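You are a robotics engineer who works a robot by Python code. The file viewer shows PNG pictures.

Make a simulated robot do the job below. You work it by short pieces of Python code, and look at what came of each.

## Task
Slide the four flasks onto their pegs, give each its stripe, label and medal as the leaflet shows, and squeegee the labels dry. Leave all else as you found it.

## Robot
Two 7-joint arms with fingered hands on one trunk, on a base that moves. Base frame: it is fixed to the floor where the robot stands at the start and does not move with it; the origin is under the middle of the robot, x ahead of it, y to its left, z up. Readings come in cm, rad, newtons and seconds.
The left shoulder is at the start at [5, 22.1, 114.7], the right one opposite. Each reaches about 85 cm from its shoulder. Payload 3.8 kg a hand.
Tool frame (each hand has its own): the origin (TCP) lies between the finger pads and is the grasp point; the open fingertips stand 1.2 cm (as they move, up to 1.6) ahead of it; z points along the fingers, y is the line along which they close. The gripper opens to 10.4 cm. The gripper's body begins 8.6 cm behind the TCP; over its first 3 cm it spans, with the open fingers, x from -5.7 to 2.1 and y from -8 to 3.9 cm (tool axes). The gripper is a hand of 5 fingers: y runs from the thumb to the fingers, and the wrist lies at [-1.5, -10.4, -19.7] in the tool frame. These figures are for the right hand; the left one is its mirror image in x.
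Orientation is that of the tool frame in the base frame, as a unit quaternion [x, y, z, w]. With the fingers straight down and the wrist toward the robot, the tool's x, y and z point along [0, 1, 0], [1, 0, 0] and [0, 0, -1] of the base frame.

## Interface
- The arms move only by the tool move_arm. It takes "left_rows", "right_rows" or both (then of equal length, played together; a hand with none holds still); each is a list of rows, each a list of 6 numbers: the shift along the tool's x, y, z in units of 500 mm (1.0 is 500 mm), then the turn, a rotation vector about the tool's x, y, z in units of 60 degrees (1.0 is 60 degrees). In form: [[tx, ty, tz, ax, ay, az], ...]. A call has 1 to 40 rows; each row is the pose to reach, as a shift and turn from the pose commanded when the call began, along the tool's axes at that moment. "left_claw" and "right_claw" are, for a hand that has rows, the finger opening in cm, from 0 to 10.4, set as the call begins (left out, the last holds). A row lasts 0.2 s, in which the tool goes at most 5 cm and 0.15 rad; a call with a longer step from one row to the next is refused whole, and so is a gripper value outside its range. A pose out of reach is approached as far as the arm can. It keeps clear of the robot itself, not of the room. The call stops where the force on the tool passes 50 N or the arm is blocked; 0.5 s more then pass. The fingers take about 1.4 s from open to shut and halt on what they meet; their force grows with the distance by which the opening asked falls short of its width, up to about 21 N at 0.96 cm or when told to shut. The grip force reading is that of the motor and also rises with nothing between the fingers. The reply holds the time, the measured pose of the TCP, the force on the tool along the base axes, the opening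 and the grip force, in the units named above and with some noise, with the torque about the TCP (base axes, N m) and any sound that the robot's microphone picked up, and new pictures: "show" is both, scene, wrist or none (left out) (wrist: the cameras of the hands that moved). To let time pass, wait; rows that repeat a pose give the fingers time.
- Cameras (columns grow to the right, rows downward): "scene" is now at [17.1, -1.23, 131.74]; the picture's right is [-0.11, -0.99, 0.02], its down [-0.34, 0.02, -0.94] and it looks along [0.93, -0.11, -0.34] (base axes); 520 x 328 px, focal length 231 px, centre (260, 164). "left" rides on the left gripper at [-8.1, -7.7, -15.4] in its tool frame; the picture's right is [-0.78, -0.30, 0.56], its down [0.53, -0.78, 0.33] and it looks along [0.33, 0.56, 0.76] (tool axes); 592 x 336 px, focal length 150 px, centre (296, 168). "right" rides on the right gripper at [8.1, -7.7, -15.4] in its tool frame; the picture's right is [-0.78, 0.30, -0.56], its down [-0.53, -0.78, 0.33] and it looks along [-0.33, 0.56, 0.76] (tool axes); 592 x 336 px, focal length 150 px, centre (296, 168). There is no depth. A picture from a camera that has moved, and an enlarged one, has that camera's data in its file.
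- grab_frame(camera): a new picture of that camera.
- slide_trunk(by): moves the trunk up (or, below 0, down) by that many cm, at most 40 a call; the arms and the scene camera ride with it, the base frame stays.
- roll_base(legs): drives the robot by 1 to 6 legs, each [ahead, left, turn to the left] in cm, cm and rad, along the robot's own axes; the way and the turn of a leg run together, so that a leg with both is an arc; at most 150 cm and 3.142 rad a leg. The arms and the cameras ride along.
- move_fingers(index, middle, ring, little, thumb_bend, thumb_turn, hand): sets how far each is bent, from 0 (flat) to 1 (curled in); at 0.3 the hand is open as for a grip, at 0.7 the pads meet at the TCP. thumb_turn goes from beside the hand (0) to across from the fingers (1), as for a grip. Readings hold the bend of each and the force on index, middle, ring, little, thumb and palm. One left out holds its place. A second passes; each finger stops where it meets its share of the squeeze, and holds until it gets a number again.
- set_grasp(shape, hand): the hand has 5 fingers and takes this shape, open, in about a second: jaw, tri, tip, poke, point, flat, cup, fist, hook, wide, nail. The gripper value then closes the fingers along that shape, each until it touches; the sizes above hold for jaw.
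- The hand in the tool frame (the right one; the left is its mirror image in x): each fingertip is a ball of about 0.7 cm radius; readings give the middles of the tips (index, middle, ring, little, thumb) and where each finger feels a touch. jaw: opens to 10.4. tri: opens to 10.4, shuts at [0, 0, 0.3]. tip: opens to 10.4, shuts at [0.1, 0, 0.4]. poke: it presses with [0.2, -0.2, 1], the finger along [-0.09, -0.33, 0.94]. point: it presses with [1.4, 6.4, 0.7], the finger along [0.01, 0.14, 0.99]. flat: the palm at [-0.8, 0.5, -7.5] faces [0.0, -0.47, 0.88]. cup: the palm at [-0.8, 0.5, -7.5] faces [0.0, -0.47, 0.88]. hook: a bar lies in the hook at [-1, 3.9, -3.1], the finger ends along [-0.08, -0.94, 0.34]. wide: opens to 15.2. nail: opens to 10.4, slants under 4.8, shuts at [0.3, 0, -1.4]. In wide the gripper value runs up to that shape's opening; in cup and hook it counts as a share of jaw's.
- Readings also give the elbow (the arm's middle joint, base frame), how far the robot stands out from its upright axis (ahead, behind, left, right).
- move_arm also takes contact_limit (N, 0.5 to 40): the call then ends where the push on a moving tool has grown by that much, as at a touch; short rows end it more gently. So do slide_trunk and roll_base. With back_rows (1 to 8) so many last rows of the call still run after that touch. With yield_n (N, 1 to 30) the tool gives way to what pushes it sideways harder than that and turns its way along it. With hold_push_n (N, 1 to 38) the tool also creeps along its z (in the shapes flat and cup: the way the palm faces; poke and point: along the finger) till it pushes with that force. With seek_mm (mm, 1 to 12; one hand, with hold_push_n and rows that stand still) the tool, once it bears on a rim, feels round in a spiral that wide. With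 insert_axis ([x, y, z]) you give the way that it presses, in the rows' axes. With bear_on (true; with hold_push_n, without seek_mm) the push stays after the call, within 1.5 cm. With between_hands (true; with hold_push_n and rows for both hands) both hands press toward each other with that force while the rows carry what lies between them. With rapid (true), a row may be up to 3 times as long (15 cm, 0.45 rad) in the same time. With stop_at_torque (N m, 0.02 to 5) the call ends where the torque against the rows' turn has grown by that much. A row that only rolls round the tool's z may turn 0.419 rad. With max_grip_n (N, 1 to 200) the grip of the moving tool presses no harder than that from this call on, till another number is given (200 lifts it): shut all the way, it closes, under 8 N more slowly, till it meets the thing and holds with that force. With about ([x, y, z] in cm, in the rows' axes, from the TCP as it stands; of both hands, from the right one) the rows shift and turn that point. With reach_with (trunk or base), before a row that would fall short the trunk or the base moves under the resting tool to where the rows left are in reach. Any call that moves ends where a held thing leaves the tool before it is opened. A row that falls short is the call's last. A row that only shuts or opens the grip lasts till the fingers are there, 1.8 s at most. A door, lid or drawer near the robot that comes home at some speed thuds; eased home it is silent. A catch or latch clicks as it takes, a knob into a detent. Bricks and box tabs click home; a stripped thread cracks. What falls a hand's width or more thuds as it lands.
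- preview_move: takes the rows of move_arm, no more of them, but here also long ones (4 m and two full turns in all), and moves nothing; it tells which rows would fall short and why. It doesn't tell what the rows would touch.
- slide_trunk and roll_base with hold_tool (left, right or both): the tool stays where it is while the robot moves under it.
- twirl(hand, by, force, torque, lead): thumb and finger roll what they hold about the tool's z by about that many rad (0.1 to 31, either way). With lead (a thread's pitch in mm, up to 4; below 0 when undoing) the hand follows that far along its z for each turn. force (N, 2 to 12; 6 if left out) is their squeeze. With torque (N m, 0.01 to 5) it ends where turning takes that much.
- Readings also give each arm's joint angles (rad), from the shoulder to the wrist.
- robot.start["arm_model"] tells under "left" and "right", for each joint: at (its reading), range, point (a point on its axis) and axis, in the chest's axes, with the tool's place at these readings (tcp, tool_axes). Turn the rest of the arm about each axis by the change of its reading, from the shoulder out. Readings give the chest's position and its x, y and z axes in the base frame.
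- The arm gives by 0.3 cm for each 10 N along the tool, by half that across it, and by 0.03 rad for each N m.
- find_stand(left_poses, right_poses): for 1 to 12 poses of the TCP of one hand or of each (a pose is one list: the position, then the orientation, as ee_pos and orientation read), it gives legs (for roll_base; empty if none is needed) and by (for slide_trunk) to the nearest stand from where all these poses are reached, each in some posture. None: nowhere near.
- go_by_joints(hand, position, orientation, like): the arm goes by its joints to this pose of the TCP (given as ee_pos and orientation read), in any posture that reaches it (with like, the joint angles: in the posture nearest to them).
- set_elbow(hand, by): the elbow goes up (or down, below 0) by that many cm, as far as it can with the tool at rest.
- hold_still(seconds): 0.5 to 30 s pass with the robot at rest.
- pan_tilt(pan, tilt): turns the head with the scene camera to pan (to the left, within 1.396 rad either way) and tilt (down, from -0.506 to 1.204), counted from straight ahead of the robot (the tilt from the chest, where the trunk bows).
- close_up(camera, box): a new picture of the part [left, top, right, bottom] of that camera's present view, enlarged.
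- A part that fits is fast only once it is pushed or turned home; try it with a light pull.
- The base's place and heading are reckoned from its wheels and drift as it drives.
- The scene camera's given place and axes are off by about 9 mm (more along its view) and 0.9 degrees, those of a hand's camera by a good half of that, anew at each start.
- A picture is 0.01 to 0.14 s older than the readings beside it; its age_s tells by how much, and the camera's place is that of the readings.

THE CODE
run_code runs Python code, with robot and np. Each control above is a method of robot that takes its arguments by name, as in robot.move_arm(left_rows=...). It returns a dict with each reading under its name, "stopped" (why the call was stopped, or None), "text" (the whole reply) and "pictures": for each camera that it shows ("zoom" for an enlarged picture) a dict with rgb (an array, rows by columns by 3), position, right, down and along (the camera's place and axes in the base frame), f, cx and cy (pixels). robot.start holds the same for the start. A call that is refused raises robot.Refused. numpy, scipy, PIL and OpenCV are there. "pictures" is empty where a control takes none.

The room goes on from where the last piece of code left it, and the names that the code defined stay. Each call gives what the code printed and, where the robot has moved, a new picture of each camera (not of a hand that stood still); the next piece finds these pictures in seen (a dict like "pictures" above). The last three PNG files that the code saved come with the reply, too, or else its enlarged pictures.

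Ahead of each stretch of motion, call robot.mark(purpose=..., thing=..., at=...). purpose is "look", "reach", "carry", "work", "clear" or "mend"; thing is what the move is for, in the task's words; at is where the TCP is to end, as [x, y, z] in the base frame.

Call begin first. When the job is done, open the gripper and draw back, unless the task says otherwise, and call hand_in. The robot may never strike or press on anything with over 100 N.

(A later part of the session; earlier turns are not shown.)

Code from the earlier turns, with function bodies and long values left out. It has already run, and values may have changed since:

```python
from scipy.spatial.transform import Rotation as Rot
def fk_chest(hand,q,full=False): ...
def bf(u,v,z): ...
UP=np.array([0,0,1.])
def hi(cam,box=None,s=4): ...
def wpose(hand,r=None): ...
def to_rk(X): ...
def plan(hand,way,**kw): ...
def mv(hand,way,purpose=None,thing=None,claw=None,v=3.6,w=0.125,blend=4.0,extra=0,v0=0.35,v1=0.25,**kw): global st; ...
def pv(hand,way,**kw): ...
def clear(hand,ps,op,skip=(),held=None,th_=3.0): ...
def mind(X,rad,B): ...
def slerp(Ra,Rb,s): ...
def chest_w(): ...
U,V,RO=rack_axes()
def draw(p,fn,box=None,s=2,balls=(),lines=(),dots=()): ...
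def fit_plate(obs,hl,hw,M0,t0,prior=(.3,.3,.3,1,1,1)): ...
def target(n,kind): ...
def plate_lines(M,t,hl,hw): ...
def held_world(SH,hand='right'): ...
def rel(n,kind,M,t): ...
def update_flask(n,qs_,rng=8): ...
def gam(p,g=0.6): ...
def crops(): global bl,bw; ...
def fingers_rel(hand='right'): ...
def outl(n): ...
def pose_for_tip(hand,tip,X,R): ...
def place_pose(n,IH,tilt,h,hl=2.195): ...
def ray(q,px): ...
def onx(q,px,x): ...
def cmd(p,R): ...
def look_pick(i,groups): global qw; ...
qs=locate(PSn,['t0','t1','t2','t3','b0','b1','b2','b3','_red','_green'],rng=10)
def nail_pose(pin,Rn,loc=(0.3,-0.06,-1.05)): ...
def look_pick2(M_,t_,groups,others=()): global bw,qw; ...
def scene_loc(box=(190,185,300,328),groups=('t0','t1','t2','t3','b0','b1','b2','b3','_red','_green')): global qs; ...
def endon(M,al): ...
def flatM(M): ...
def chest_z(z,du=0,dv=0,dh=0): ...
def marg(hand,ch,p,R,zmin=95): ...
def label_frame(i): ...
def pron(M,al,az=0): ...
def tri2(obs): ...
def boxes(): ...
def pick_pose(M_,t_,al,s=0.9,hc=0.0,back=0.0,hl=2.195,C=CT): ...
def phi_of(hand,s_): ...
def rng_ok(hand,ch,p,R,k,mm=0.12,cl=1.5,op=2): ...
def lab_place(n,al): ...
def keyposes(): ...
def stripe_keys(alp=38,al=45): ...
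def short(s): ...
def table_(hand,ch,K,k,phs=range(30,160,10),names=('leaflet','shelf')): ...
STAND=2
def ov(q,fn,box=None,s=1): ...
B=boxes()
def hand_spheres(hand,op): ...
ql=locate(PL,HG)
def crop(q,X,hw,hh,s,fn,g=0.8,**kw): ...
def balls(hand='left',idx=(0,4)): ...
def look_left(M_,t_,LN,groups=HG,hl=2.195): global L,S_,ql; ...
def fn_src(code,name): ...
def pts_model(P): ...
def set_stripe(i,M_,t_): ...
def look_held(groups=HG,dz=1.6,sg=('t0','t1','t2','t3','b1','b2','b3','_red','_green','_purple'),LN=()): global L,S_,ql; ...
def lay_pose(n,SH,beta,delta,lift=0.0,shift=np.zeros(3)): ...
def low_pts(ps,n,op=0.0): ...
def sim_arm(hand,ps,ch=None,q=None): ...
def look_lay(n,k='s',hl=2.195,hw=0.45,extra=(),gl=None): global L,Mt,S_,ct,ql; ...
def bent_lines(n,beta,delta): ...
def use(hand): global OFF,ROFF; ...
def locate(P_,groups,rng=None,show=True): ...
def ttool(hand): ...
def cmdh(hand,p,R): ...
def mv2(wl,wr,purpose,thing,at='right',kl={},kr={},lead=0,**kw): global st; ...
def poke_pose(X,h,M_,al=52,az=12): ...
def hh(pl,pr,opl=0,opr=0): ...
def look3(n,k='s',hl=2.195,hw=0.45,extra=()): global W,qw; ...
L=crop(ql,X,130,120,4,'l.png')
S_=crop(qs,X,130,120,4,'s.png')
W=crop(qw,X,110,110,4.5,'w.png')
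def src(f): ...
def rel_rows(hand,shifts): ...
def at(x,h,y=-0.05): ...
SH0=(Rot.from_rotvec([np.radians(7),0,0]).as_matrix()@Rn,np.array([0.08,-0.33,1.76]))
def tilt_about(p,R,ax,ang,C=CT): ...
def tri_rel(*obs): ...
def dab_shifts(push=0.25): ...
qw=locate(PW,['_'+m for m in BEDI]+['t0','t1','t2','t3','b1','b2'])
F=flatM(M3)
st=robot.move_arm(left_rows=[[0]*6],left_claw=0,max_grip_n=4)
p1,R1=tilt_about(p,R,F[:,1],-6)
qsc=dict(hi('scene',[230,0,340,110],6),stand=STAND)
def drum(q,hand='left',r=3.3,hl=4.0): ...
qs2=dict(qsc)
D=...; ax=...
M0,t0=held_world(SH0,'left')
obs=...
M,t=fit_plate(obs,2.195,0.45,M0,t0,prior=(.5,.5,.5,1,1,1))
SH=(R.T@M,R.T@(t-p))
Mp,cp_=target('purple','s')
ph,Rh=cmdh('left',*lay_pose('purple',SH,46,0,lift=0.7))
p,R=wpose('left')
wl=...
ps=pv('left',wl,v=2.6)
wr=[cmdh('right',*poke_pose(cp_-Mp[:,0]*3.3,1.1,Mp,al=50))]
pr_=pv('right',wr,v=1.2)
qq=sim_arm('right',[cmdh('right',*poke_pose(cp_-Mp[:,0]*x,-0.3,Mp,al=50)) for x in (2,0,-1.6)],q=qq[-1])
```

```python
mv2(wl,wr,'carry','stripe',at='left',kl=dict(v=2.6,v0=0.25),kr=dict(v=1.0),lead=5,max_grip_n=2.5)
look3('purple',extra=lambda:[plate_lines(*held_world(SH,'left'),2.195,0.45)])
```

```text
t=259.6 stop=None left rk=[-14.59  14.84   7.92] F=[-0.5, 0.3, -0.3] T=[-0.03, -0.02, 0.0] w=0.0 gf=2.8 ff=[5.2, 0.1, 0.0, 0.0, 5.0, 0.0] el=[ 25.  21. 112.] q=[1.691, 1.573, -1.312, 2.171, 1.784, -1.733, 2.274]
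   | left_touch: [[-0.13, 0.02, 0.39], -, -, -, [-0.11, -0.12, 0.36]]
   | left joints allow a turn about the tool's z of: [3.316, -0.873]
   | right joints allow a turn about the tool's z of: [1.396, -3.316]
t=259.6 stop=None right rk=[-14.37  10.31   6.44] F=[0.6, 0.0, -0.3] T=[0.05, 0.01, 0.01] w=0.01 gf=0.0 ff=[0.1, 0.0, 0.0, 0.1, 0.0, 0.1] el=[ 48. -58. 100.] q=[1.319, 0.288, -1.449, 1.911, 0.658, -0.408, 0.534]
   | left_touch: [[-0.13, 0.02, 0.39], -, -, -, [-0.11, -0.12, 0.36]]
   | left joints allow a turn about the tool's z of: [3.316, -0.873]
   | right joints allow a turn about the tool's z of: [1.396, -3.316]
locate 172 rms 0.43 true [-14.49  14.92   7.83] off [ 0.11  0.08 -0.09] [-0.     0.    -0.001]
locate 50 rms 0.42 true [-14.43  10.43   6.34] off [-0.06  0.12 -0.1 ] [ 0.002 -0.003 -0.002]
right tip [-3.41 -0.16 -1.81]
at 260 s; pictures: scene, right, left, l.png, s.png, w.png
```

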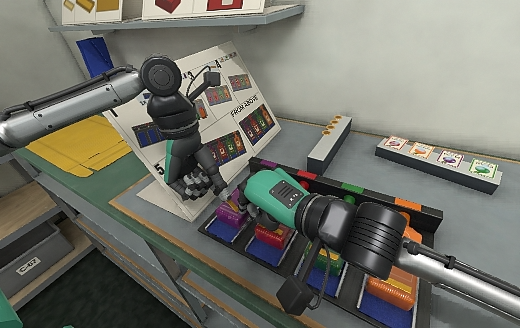

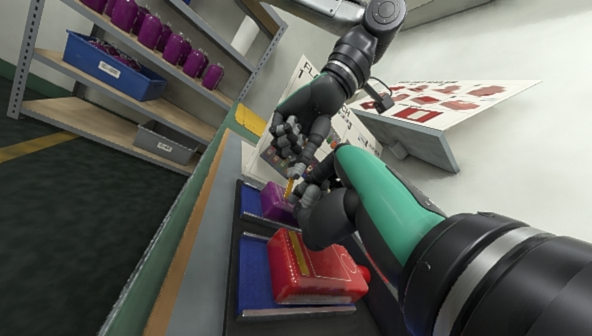

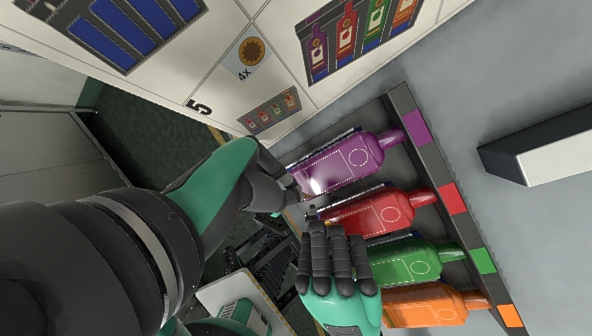

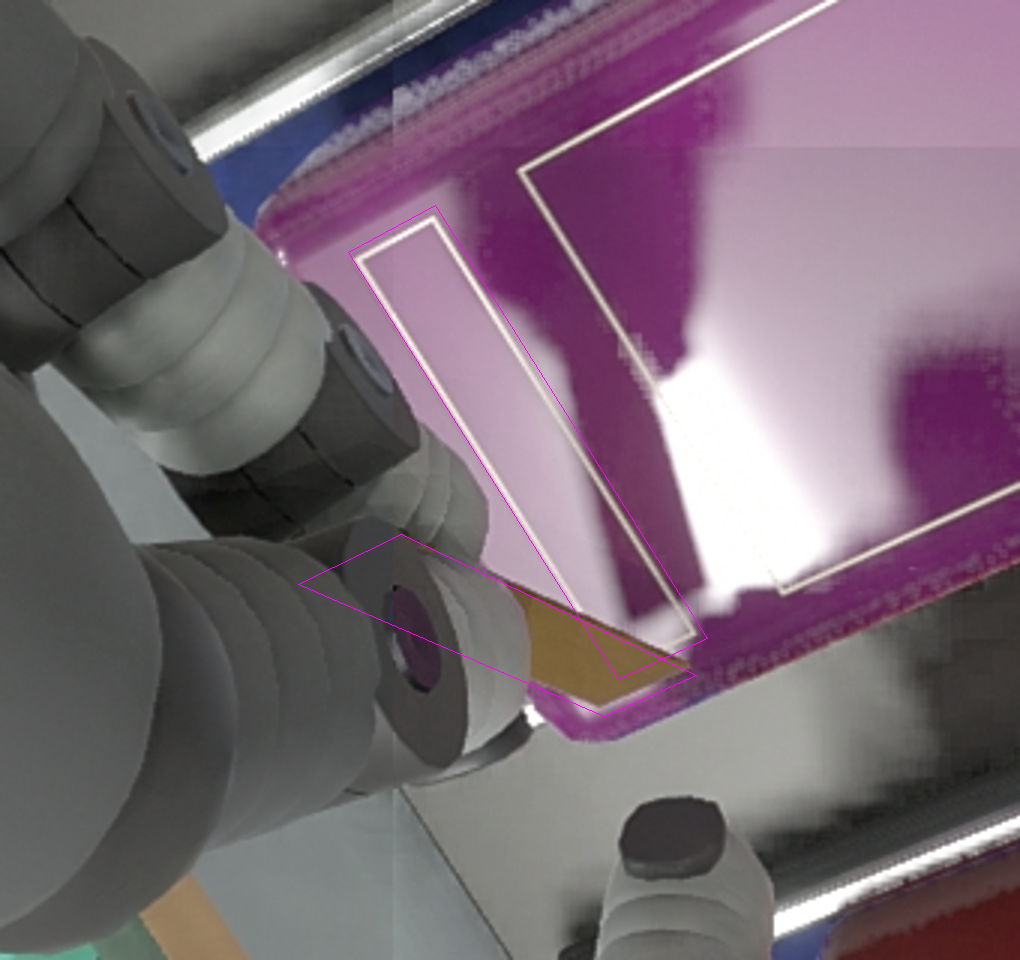

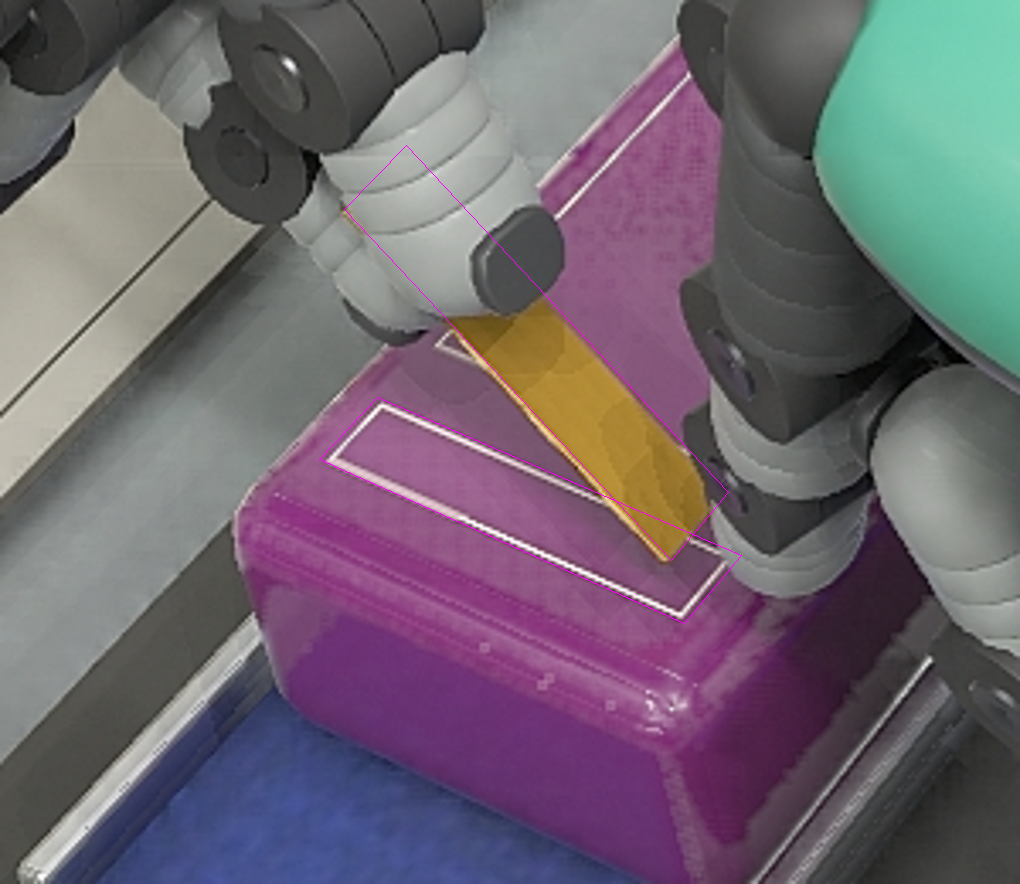

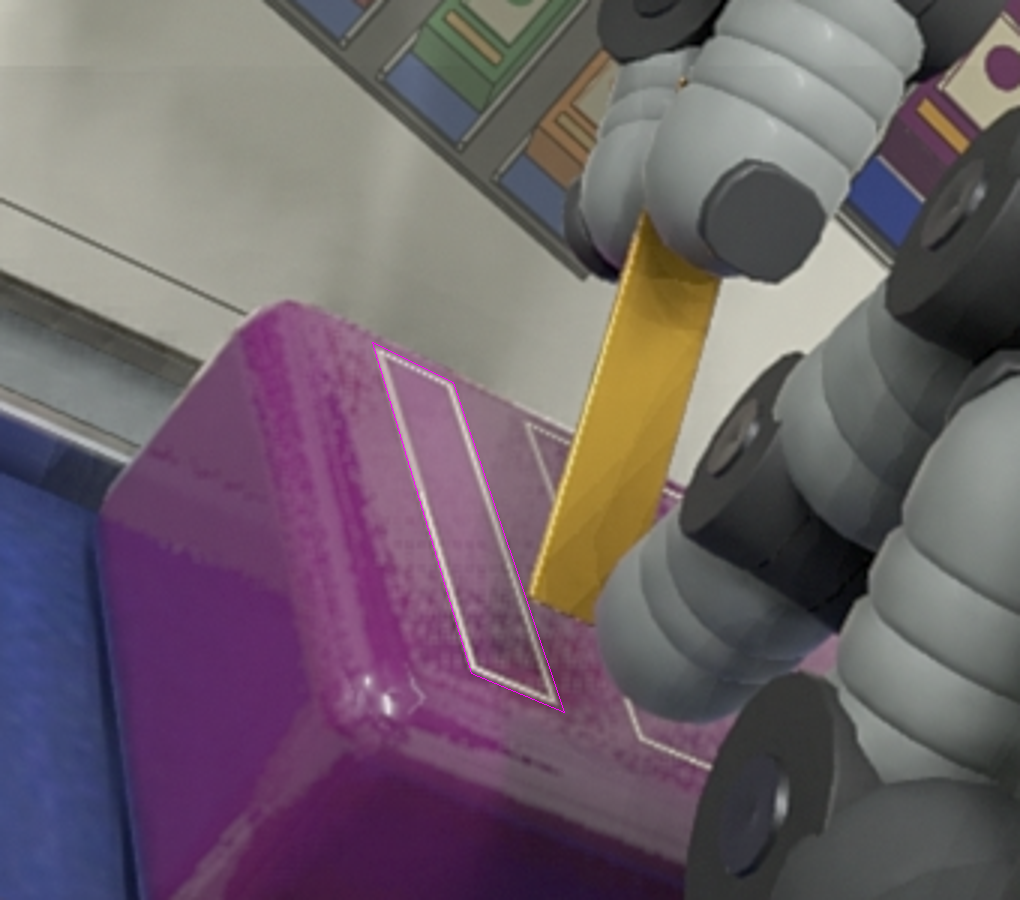

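```python
update_flask('purple',[ql,qs,qw]); Mt,ct=target('purple','s')
p,R=ttool('left'); M0,t0=held_world(SH,'left')
obs=[(qs,'FL',S_(343,211)),(qs,'FR',S_(666,561)),(qs,'B',S_(547,303)),(qs,'B',S_(690,452)),(qs,'F',S_(450,324)),(ql,'BR',L(692,666)),(ql,'FR',L(597,708)),(ql,'B',L(515,583)),(ql,'F',L(530,681)),(qw,'FR',W(531,597)),(qw,'F',W(641,216)),(qw,'B',W(718,280))]
M,t=fit_plate(obs,2.195,0.45,M0,t0,prior=(.5,.5,.5,1,1,1)); rel('purple','s',M,t)
SH=(R.T@M,R.T@(t-p))
for dl in (10,11,12):
    pp,RR=lay_pose('purple',SH,46,dl); print(dl,'index ball',((pp+RR@np.array(st['left_fingertips'][0])-ct)@Mt).round(2))
s_=-Mt[:,0]*0.17
wl=[(*cmdh('left',*lay_pose('purple',SH,46,d,shift=s_)),0.1) for d in (0,2.5,5,7.5,10.6)]
ps=pv('left',wl,v=0.5); print([hh(a,wpose('right'))[0] for a in ps])
mv('left',wl,'carry','stripe',v=0.5)
look3('purple',extra=lambda:bent_lines('purple',46,10.6))
p,R=ttool('left'); print(((p-lay_pose('purple',SH,46,10.6)[0])@Mt).round(2)); fingers_rel('left')
```

```text
purple 64 rms 0.18 [-9.902 14.14  -0.   ] -> [-9.911 14.142  0.001]
plate rms 0.655 sd [0.7 0.3 0.2] [0.   0.01 0.01]
vs target (left,far,down): [-0.57  0.05 -2.33] rot deg [ 0.6 46.5 -0.4]
10 index ball [ 1.47  0.18 -0.95]
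11 index ball [ 1.51  0.18 -0.83]
12 index ball [ 1.54  0.18 -0.71]
7 rows: every row is in reach
[1.78, 1.71, 1.83, 2.0, 2.12, 2.2, 2.26]
t=261.2 stop=None left rk=[-14.63  15.09   6.05] F=[-0.5, 0.3, -0.2] T=[0.01, -0.03, 0.03] w=0.0 gf=2.5 ff=[5.2, 0.1, 0.0, 0.1, 5.0, 0.0] el=[ 24.  21. 112.] q=[1.653, 1.597, -1.337, 2.176, 1.756, -1.676, 2.234]
   | left_touch: [[-0.19, -0.04, 0.47], -, -, -, [-0.13, 0.01, 0.39]]
   | left joints allow a turn about the tool's z of: [3.142, -1.047]
   rows 7 err [ 0.   -0.21 -0.02] [-0.001  0.004  0.002]
locate 155 rms 0.44 true [-14.54  15.34   5.95] off [ 0.1   0.25 -0.1 ] [-0.001  0.    -0.001]
locate 45 rms 0.39 true [-14.41  10.42   6.32] off [-0.07  0.12 -0.09] [ 0.002 -0.003 -0.002]
right tip [-3.42 -0.14 -1.79]
[-0.21 -0.01  0.03]
index [ 1.28  0.17 -0.85]
middle [ 4.42 -0.82 -5.83]
ring [ 4.71 -2.45 -6.6 ]
little [ 4.82 -3.62 -7.23]
thumb [ 0.43 -0.05 -1.69]
touch [ 0.87  0.13 -1.26]
touch [ 0.95  0.07 -1.29]
at 261 s; pictures: scene, left, l.png, s.png, w.png
```

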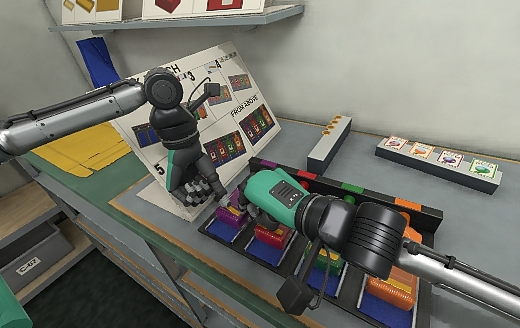

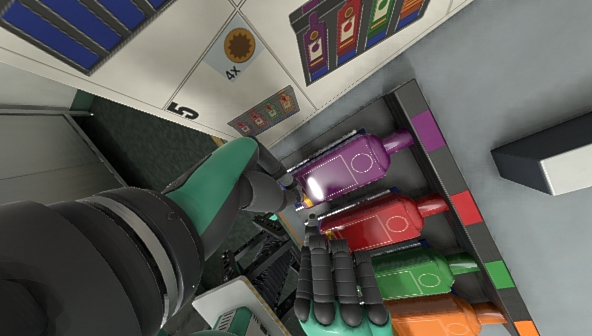

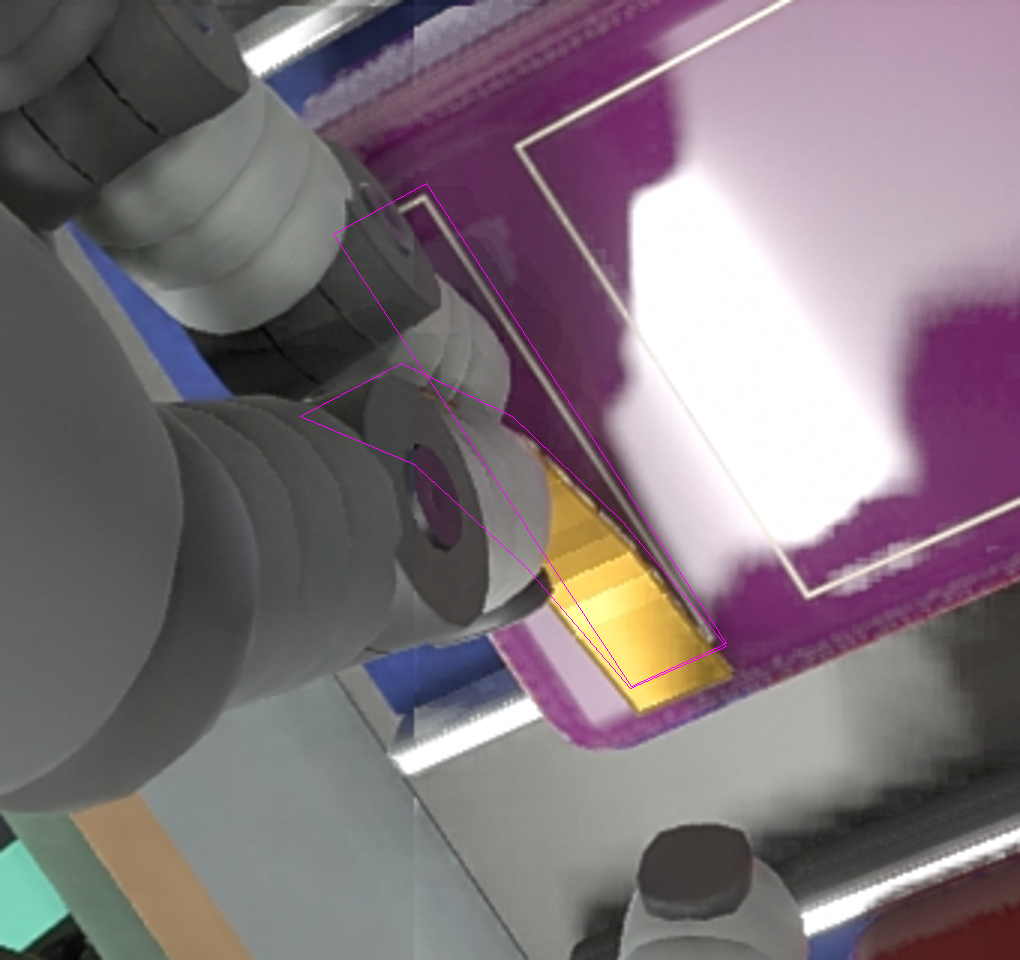

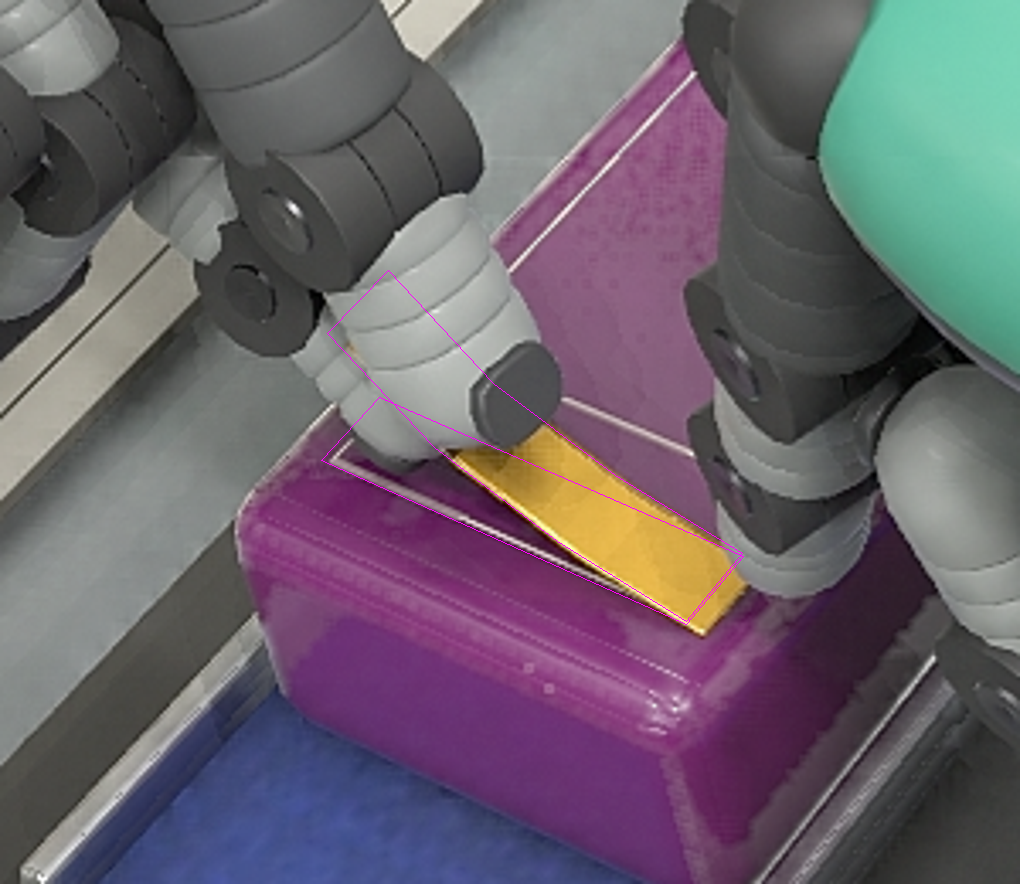

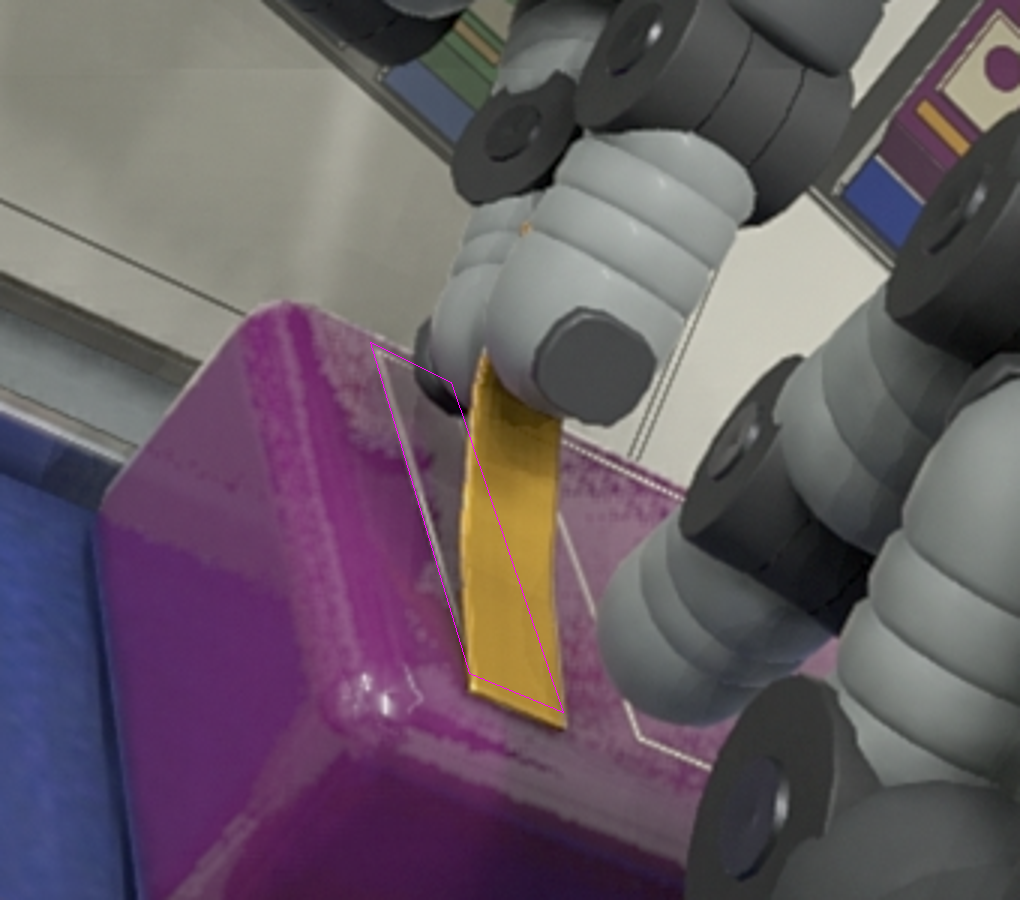

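```python
wr=[(*cmdh('right',*poke_pose(ct-Mt[:,0]*1.65+Mt[:,1]*0.0,0.8,Mt,al=50)),0.35),cmdh('right',*poke_pose(ct-Mt[:,0]*1.55+Mt[:,1]*0.0,-0.65,Mt,al=50))]
print([hh(ttool('left'),a)[0] for a in plan('right',wr,v=0.55)[0]])
mv('right',wr,'work','stripe on the purple flask',v=0.55,v1=0.3,extra=3)
look3('purple'); fingers_rel('right'); fingers_rel('left')
```

```text
[2.07, 1.69, 1.2, 0.79, 0.83, 0.79, 0.71, 0.67]
t=263.8 stop=None right rk=[-14.56  11.87   5.  ] F=[0.3, 0.4, 7.7] T=[0.02, 0.01, -0.03] w=0.01 gf=0.1 ff=[6.9, 0.0, 0.0, 0.0, 0.1, 0.0] el=[ 48. -57.  99.] q=[1.278, 0.234, -1.456, 1.852, 0.614, -0.394, 0.525]
   | left_mean force: [0.17, 0.16, -0.03]
   | left_touch: [[-0.19, 0.07, 0.37], -, -, -, [-0.08, 0.03, 0.42]]
   | right_mean force: [0.26, -1.21, 6.51]
   | right_touch: [[0.19, -0.08, 0.69], -, -, -, -]
   | right joints allow a turn about the tool's z of: [1.222, -4.189]
   rows 11 err [-0.2  -0.11  0.38] [0.005 0.002 0.004]
locate 142 rms 0.53 true [-14.54  15.3    5.96] off [ 0.12  0.23 -0.13] [-0.     0.    -0.002]
locate 35 rms 0.42 true [-14.55  12.04   4.91] off [ 0.01  0.17 -0.09] [ 0.003 -0.001  0.001]
right tip [-1.75 -0.17 -0.37]
index [-1.75 -0.17 -0.37]
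middle [-5.54  0.13 -3.88]
ring [-6.59  1.55 -4.27]
little [-7.31  2.59 -4.69]
thumb [-4.79 -1.26 -3.51]
touch [-1.68 -0.19  0.02]
index [ 1.31 -0.01 -1.01]
middle [ 4.38 -0.83 -5.84]
ring [ 4.67 -2.46 -6.61]
little [ 4.78 -3.62 -7.23]
thumb [ 0.39 -0.05 -1.69]
touch [ 0.98  0.12 -1.27]
touch [ 0.91  0.01 -1.27]
at 264 s; pictures: scene, right, l.png, s.png, w.png
```

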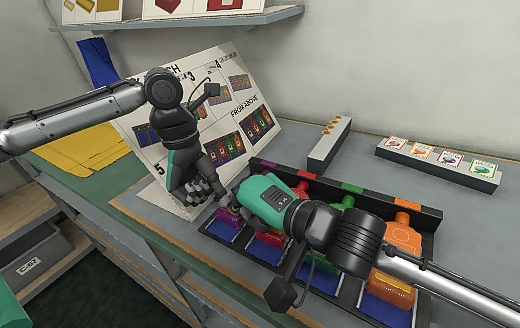

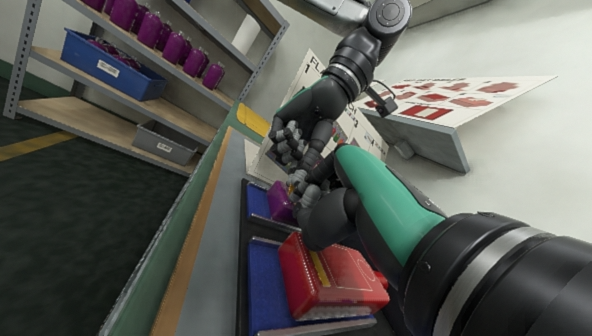

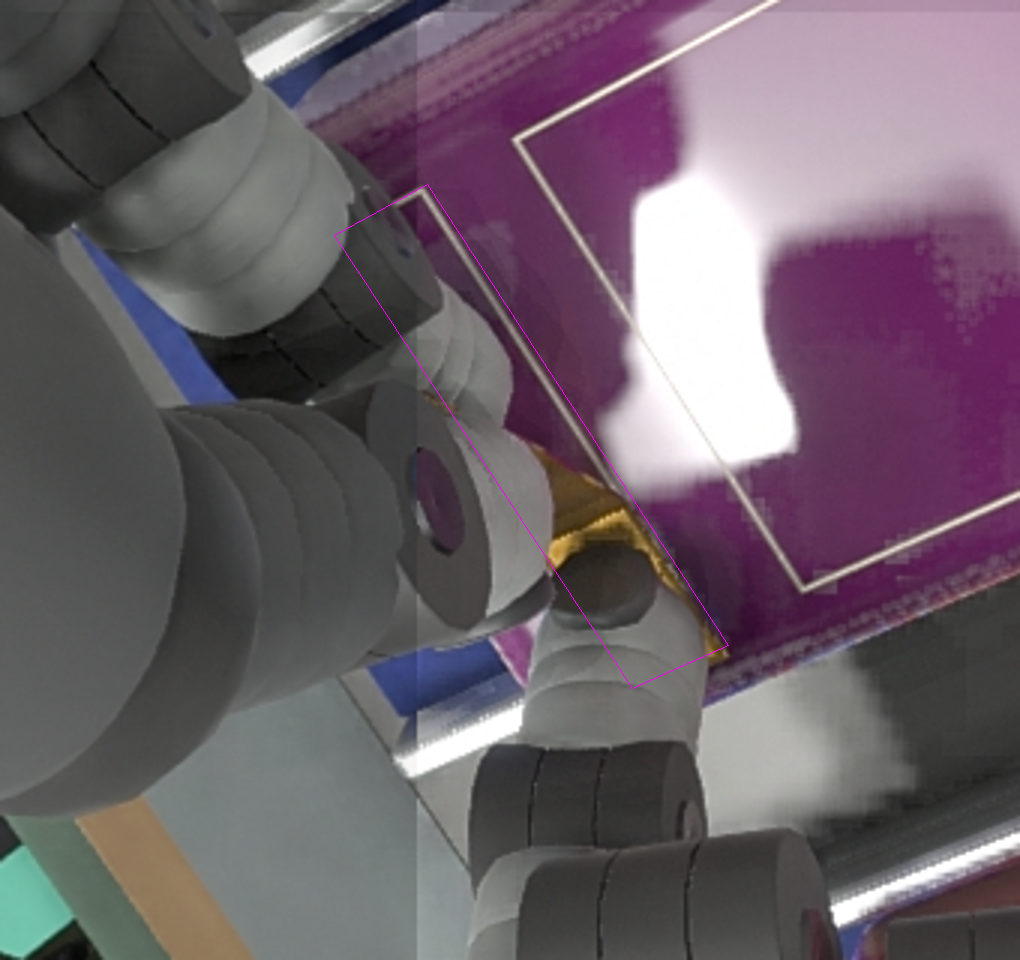

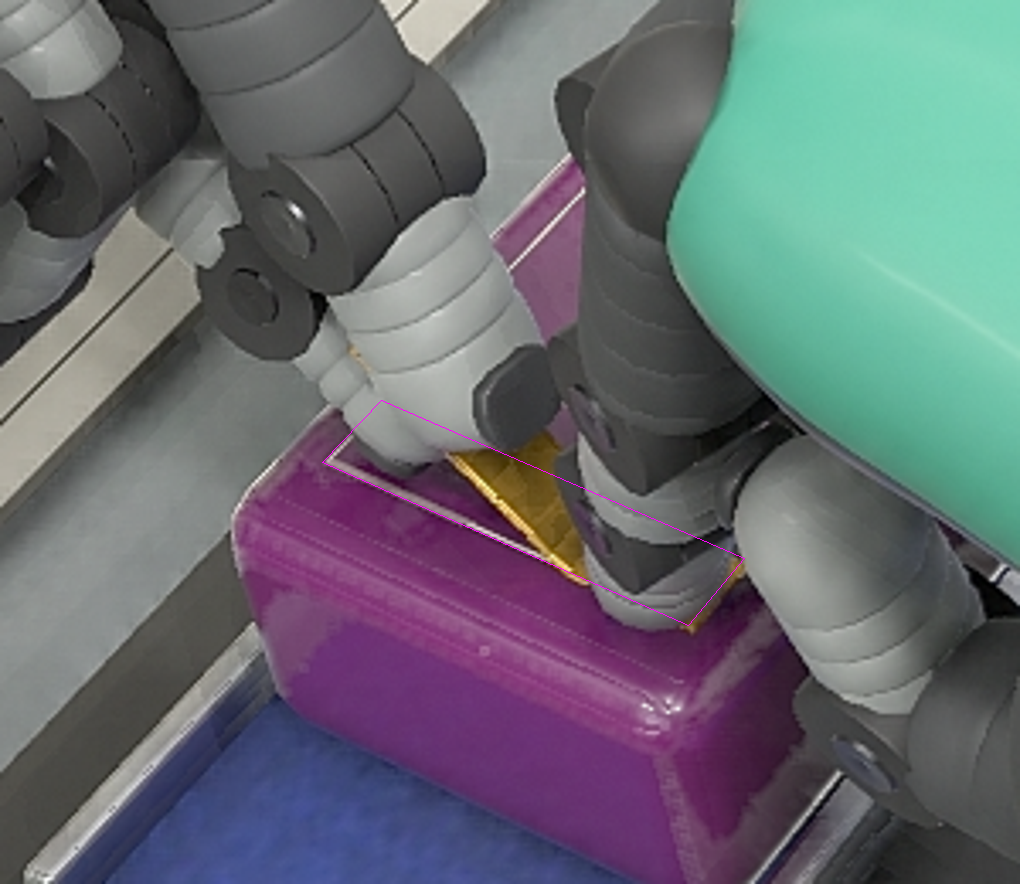

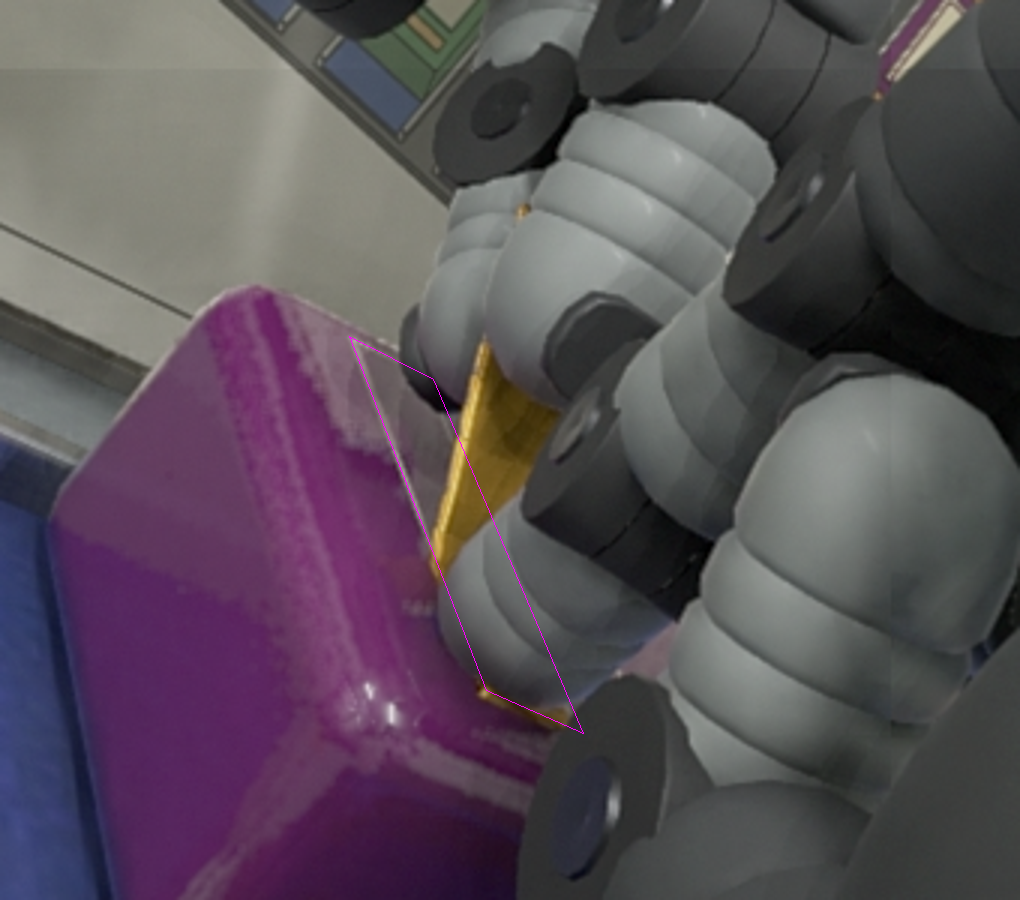

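```python
p,R=wpose('left')
mv('left',[(p+Mt[:,0]*0.5+UP*0.15,R)],'clear','stripe on the purple flask',claw=0.9,v=0.2,v0=0.1,v1=0.1,contact_limit=6)
look3('purple'); fingers_rel('left'); fingers_rel('right'); print(st['left_finger forces'],st['right_finger forces'],st['right_wrist_force'])
```

```text
t=266.0 stop=None left rk=[-14.56  15.66   6.27] F=[0.6, -0.2, 1.4] T=[0.0, -0.05, 0.02] w=0.85 gf=0.0 ff=[2.2, 0.1, 0.0, 0.0, 0.0, 0.1] el=[ 24.  21. 112.] q=[1.655, 1.606, -1.333, 2.171, 1.756, -1.681, 2.22]
   | left_touch: [[-0.28, 1.4, 1.3], -, -, -, -]
   | right_touch: [[0.24, -0.31, 0.65], -, -, -, -]
   | left joints allow a turn about the tool's z of: [3.142, -1.047]
   rows 6 err [0.1  0.09 0.04] [-0.    -0.002  0.001]
locate 126 rms 0.53 true [-14.59  15.78   6.09] off [-0.03  0.13 -0.19] [ 0.     0.    -0.003]
locate 30 rms 0.51 true [-14.67  12.08   5.03] off [-0.08  0.09 -0.05] [ 0.     0.002 -0.   ]
right tip [-1.87 -0.3  -0.48]
index [ 2.32 -0.07 -0.69]
middle [ 4.43 -0.84 -5.59]
ring [ 4.64 -2.53 -6.45]
little [ 5.01 -3.67 -7.02]
thumb [ 0.55  0.01 -2.35]
touch [1.83 0.04 0.18]
index [-1.87 -0.3  -0.48]
middle [-5.51  0.02 -3.99]
ring [-6.56  1.44 -4.37]
little [-7.28  2.48 -4.79]
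thumb [-4.75 -1.38 -3.63]
touch [-1.83 -0.4   0.02]
[2.2, 0.1, 0.0, 0.0, 0.0, 0.1] [7.8, 0.1, 0.1, 0.0, 0.0, 0.1] [-0.4, 2.4, 7.5]
at 266 s; pictures: scene, left, l.png, s.png, w.png
```

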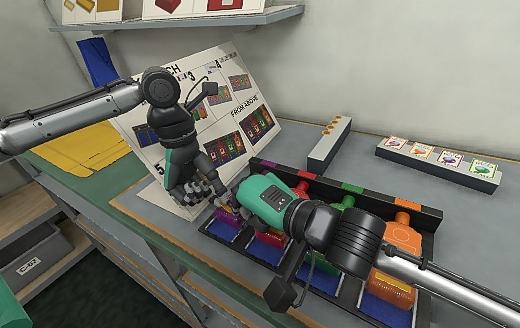

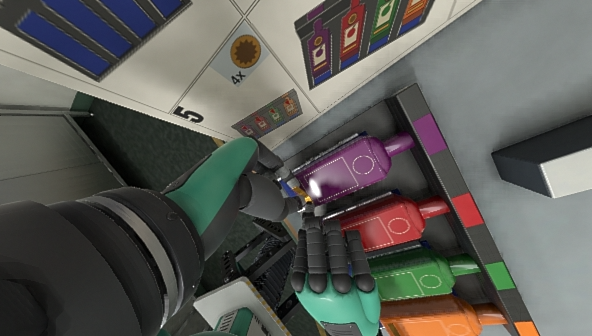

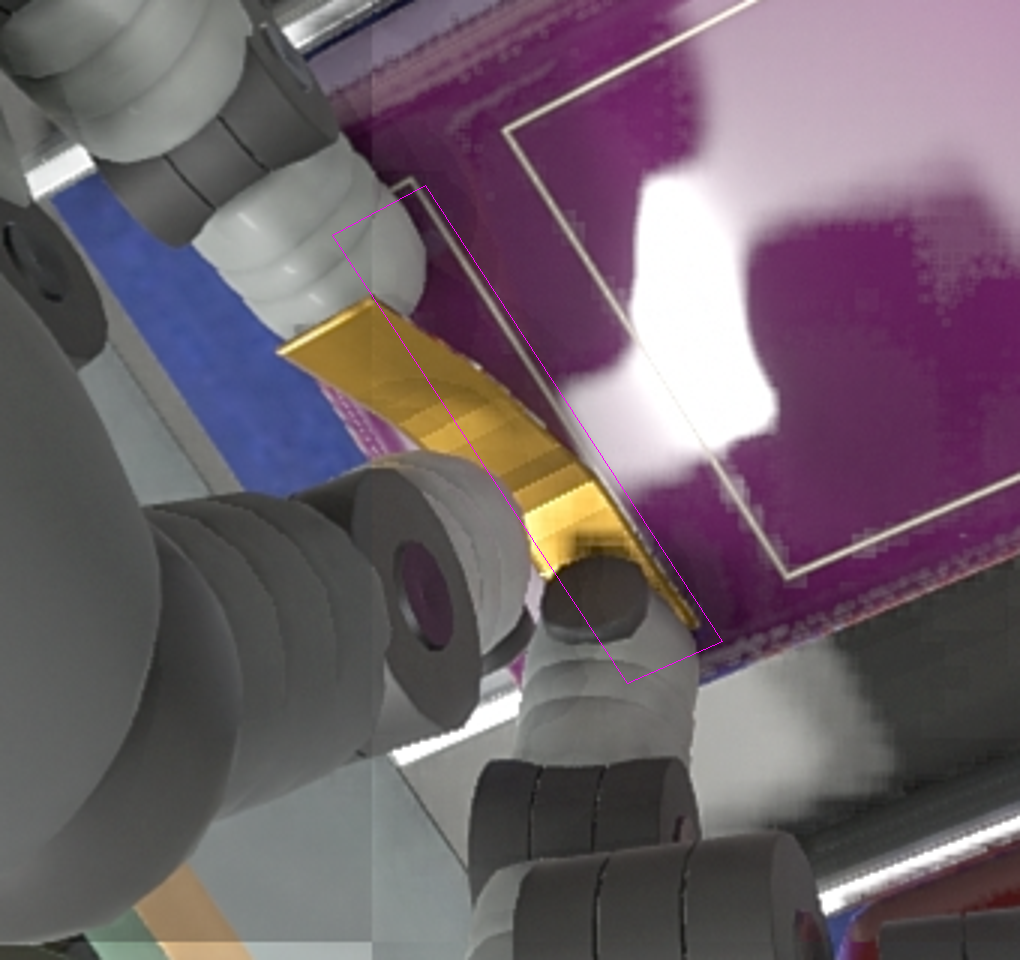

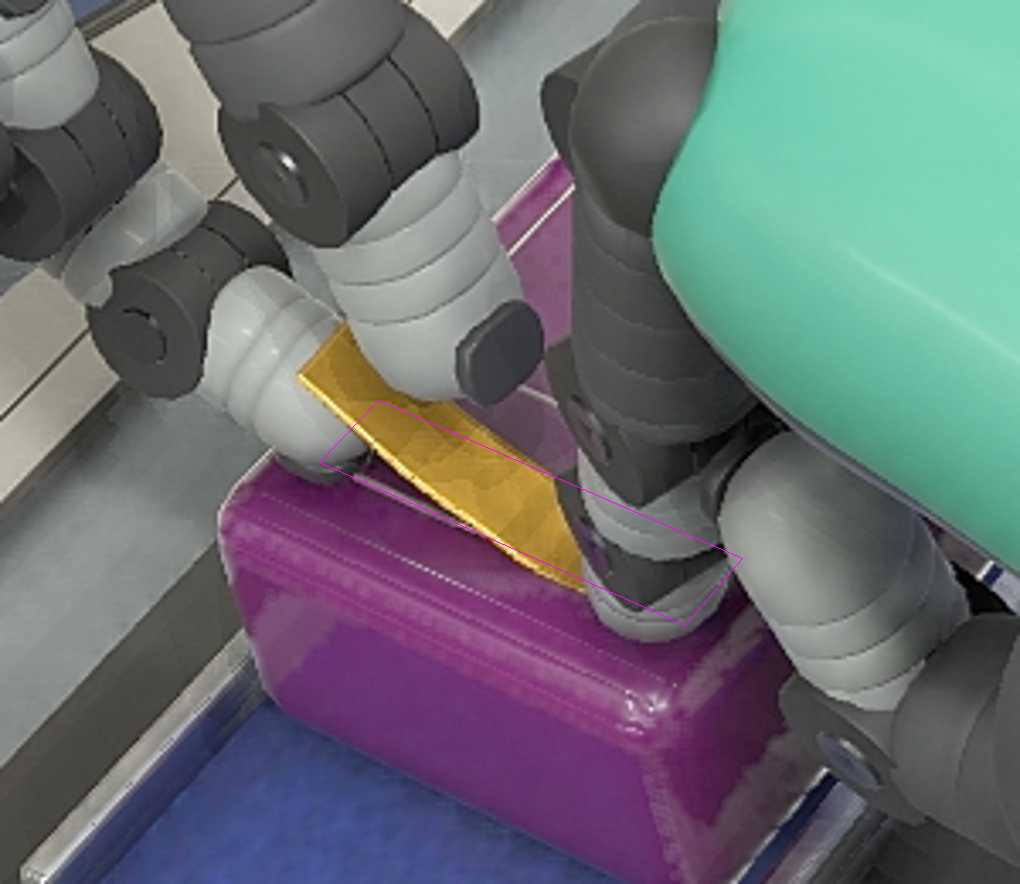

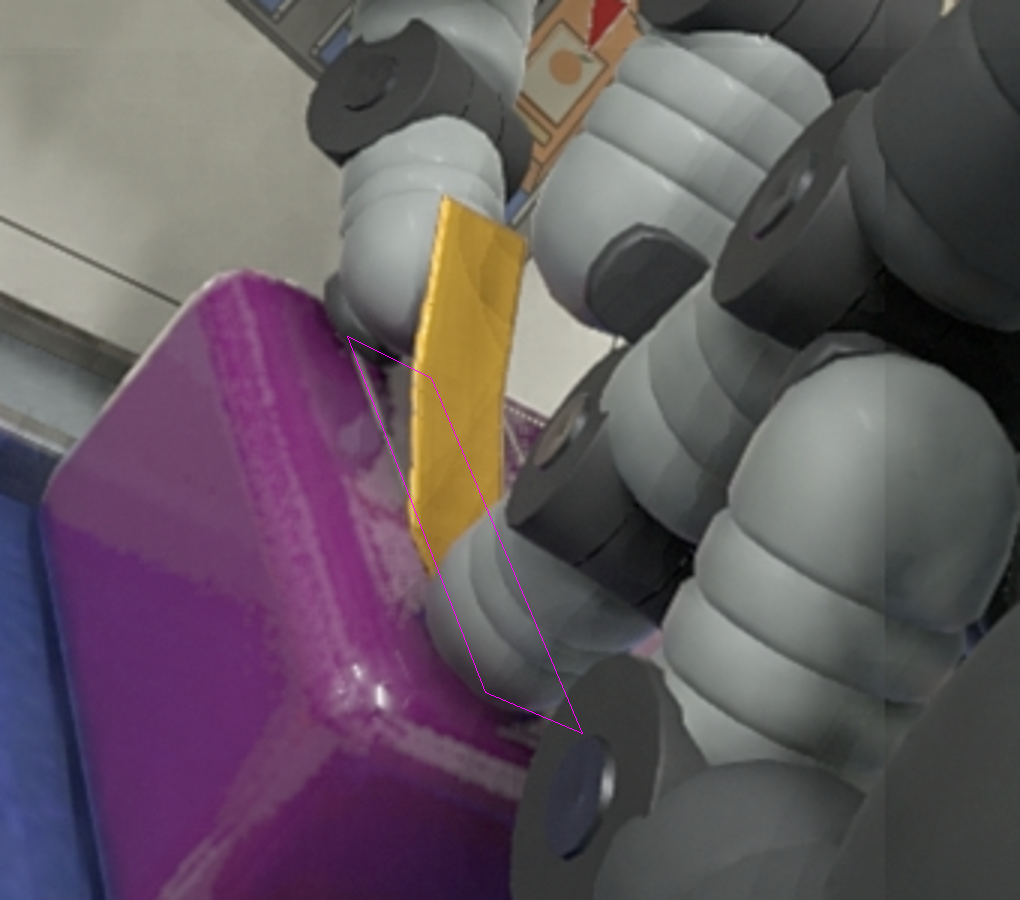

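```python
p,R=wpose('left')
mv('left',[(p+Mt[:,0]*0.3+UP*0.25,R,0.1),(p+Mt[:,0]*1.3+UP*0.3,R)],'clear','stripe on the purple flask',v=0.45,v0=0.4,v1=0.4)
look3('purple'); update_flask('purple',[ql,qs,qw],rng=16); Mt,ct=target('purple','s'); fingers_rel('left'); fingers_rel('right'); print(st['left_finger forces'],st['right_finger forces'])
```

```text
t=267.5 stop=None left rk=[-14.49  17.09   6.48] F=[0.4, 0.3, 0.2] T=[0.0, 0.0, 0.0] w=1.02 gf=0.0 ff=[0.0, 0.1, 0.0, 0.0, 0.1, 0.0] el=[ 24.  21. 112.] q=[1.651, 1.625, -1.326, 2.143, 1.758, -1.689, 2.176]
   | right_touch: [[0.3, -0.31, 0.62], -, -, -, -]
   | left joints allow a turn about the tool's z of: [3.142, -1.047]
   rows 5 err [ 0.07  0.13 -0.09] [-0.002 -0.    -0.   ]
locate 122 rms 0.56 true [-14.46  17.15   6.3 ] off [ 0.02  0.06 -0.18] [ 0.     0.002 -0.003]
locate 32 rms 0.52 true [-14.64  12.09   5.05] off [-0.06  0.08 -0.04] [0.001 0.003 0.002]
right tip [-1.86 -0.26 -0.5 ]
purple 52 rms 0.51 [-9.911 14.142  0.001] -> [-9.948 14.242 -0.007]
index [ 3.55  0.07 -0.9 ]
middle [ 5.66 -0.71 -5.81]
ring [ 5.86 -2.4  -6.67]
little [ 6.22 -3.55 -7.23]
thumb [ 1.79  0.16 -2.57]
index [-1.99 -0.21 -0.5 ]
middle [-5.63  0.13 -4.01]
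ring [-6.67  1.56 -4.39]
little [-7.39  2.6  -4.81]
thumb [-4.89 -1.27 -3.65]
touch [-1.96 -0.38 -0.03]
[0.0, 0.1, 0.0, 0.0, 0.1, 0.0] [8.0, 0.0, 0.0, 0.1, 0.0, 0.0]
at 267 s; pictures: scene, left, l.png, s.png, w.png
```

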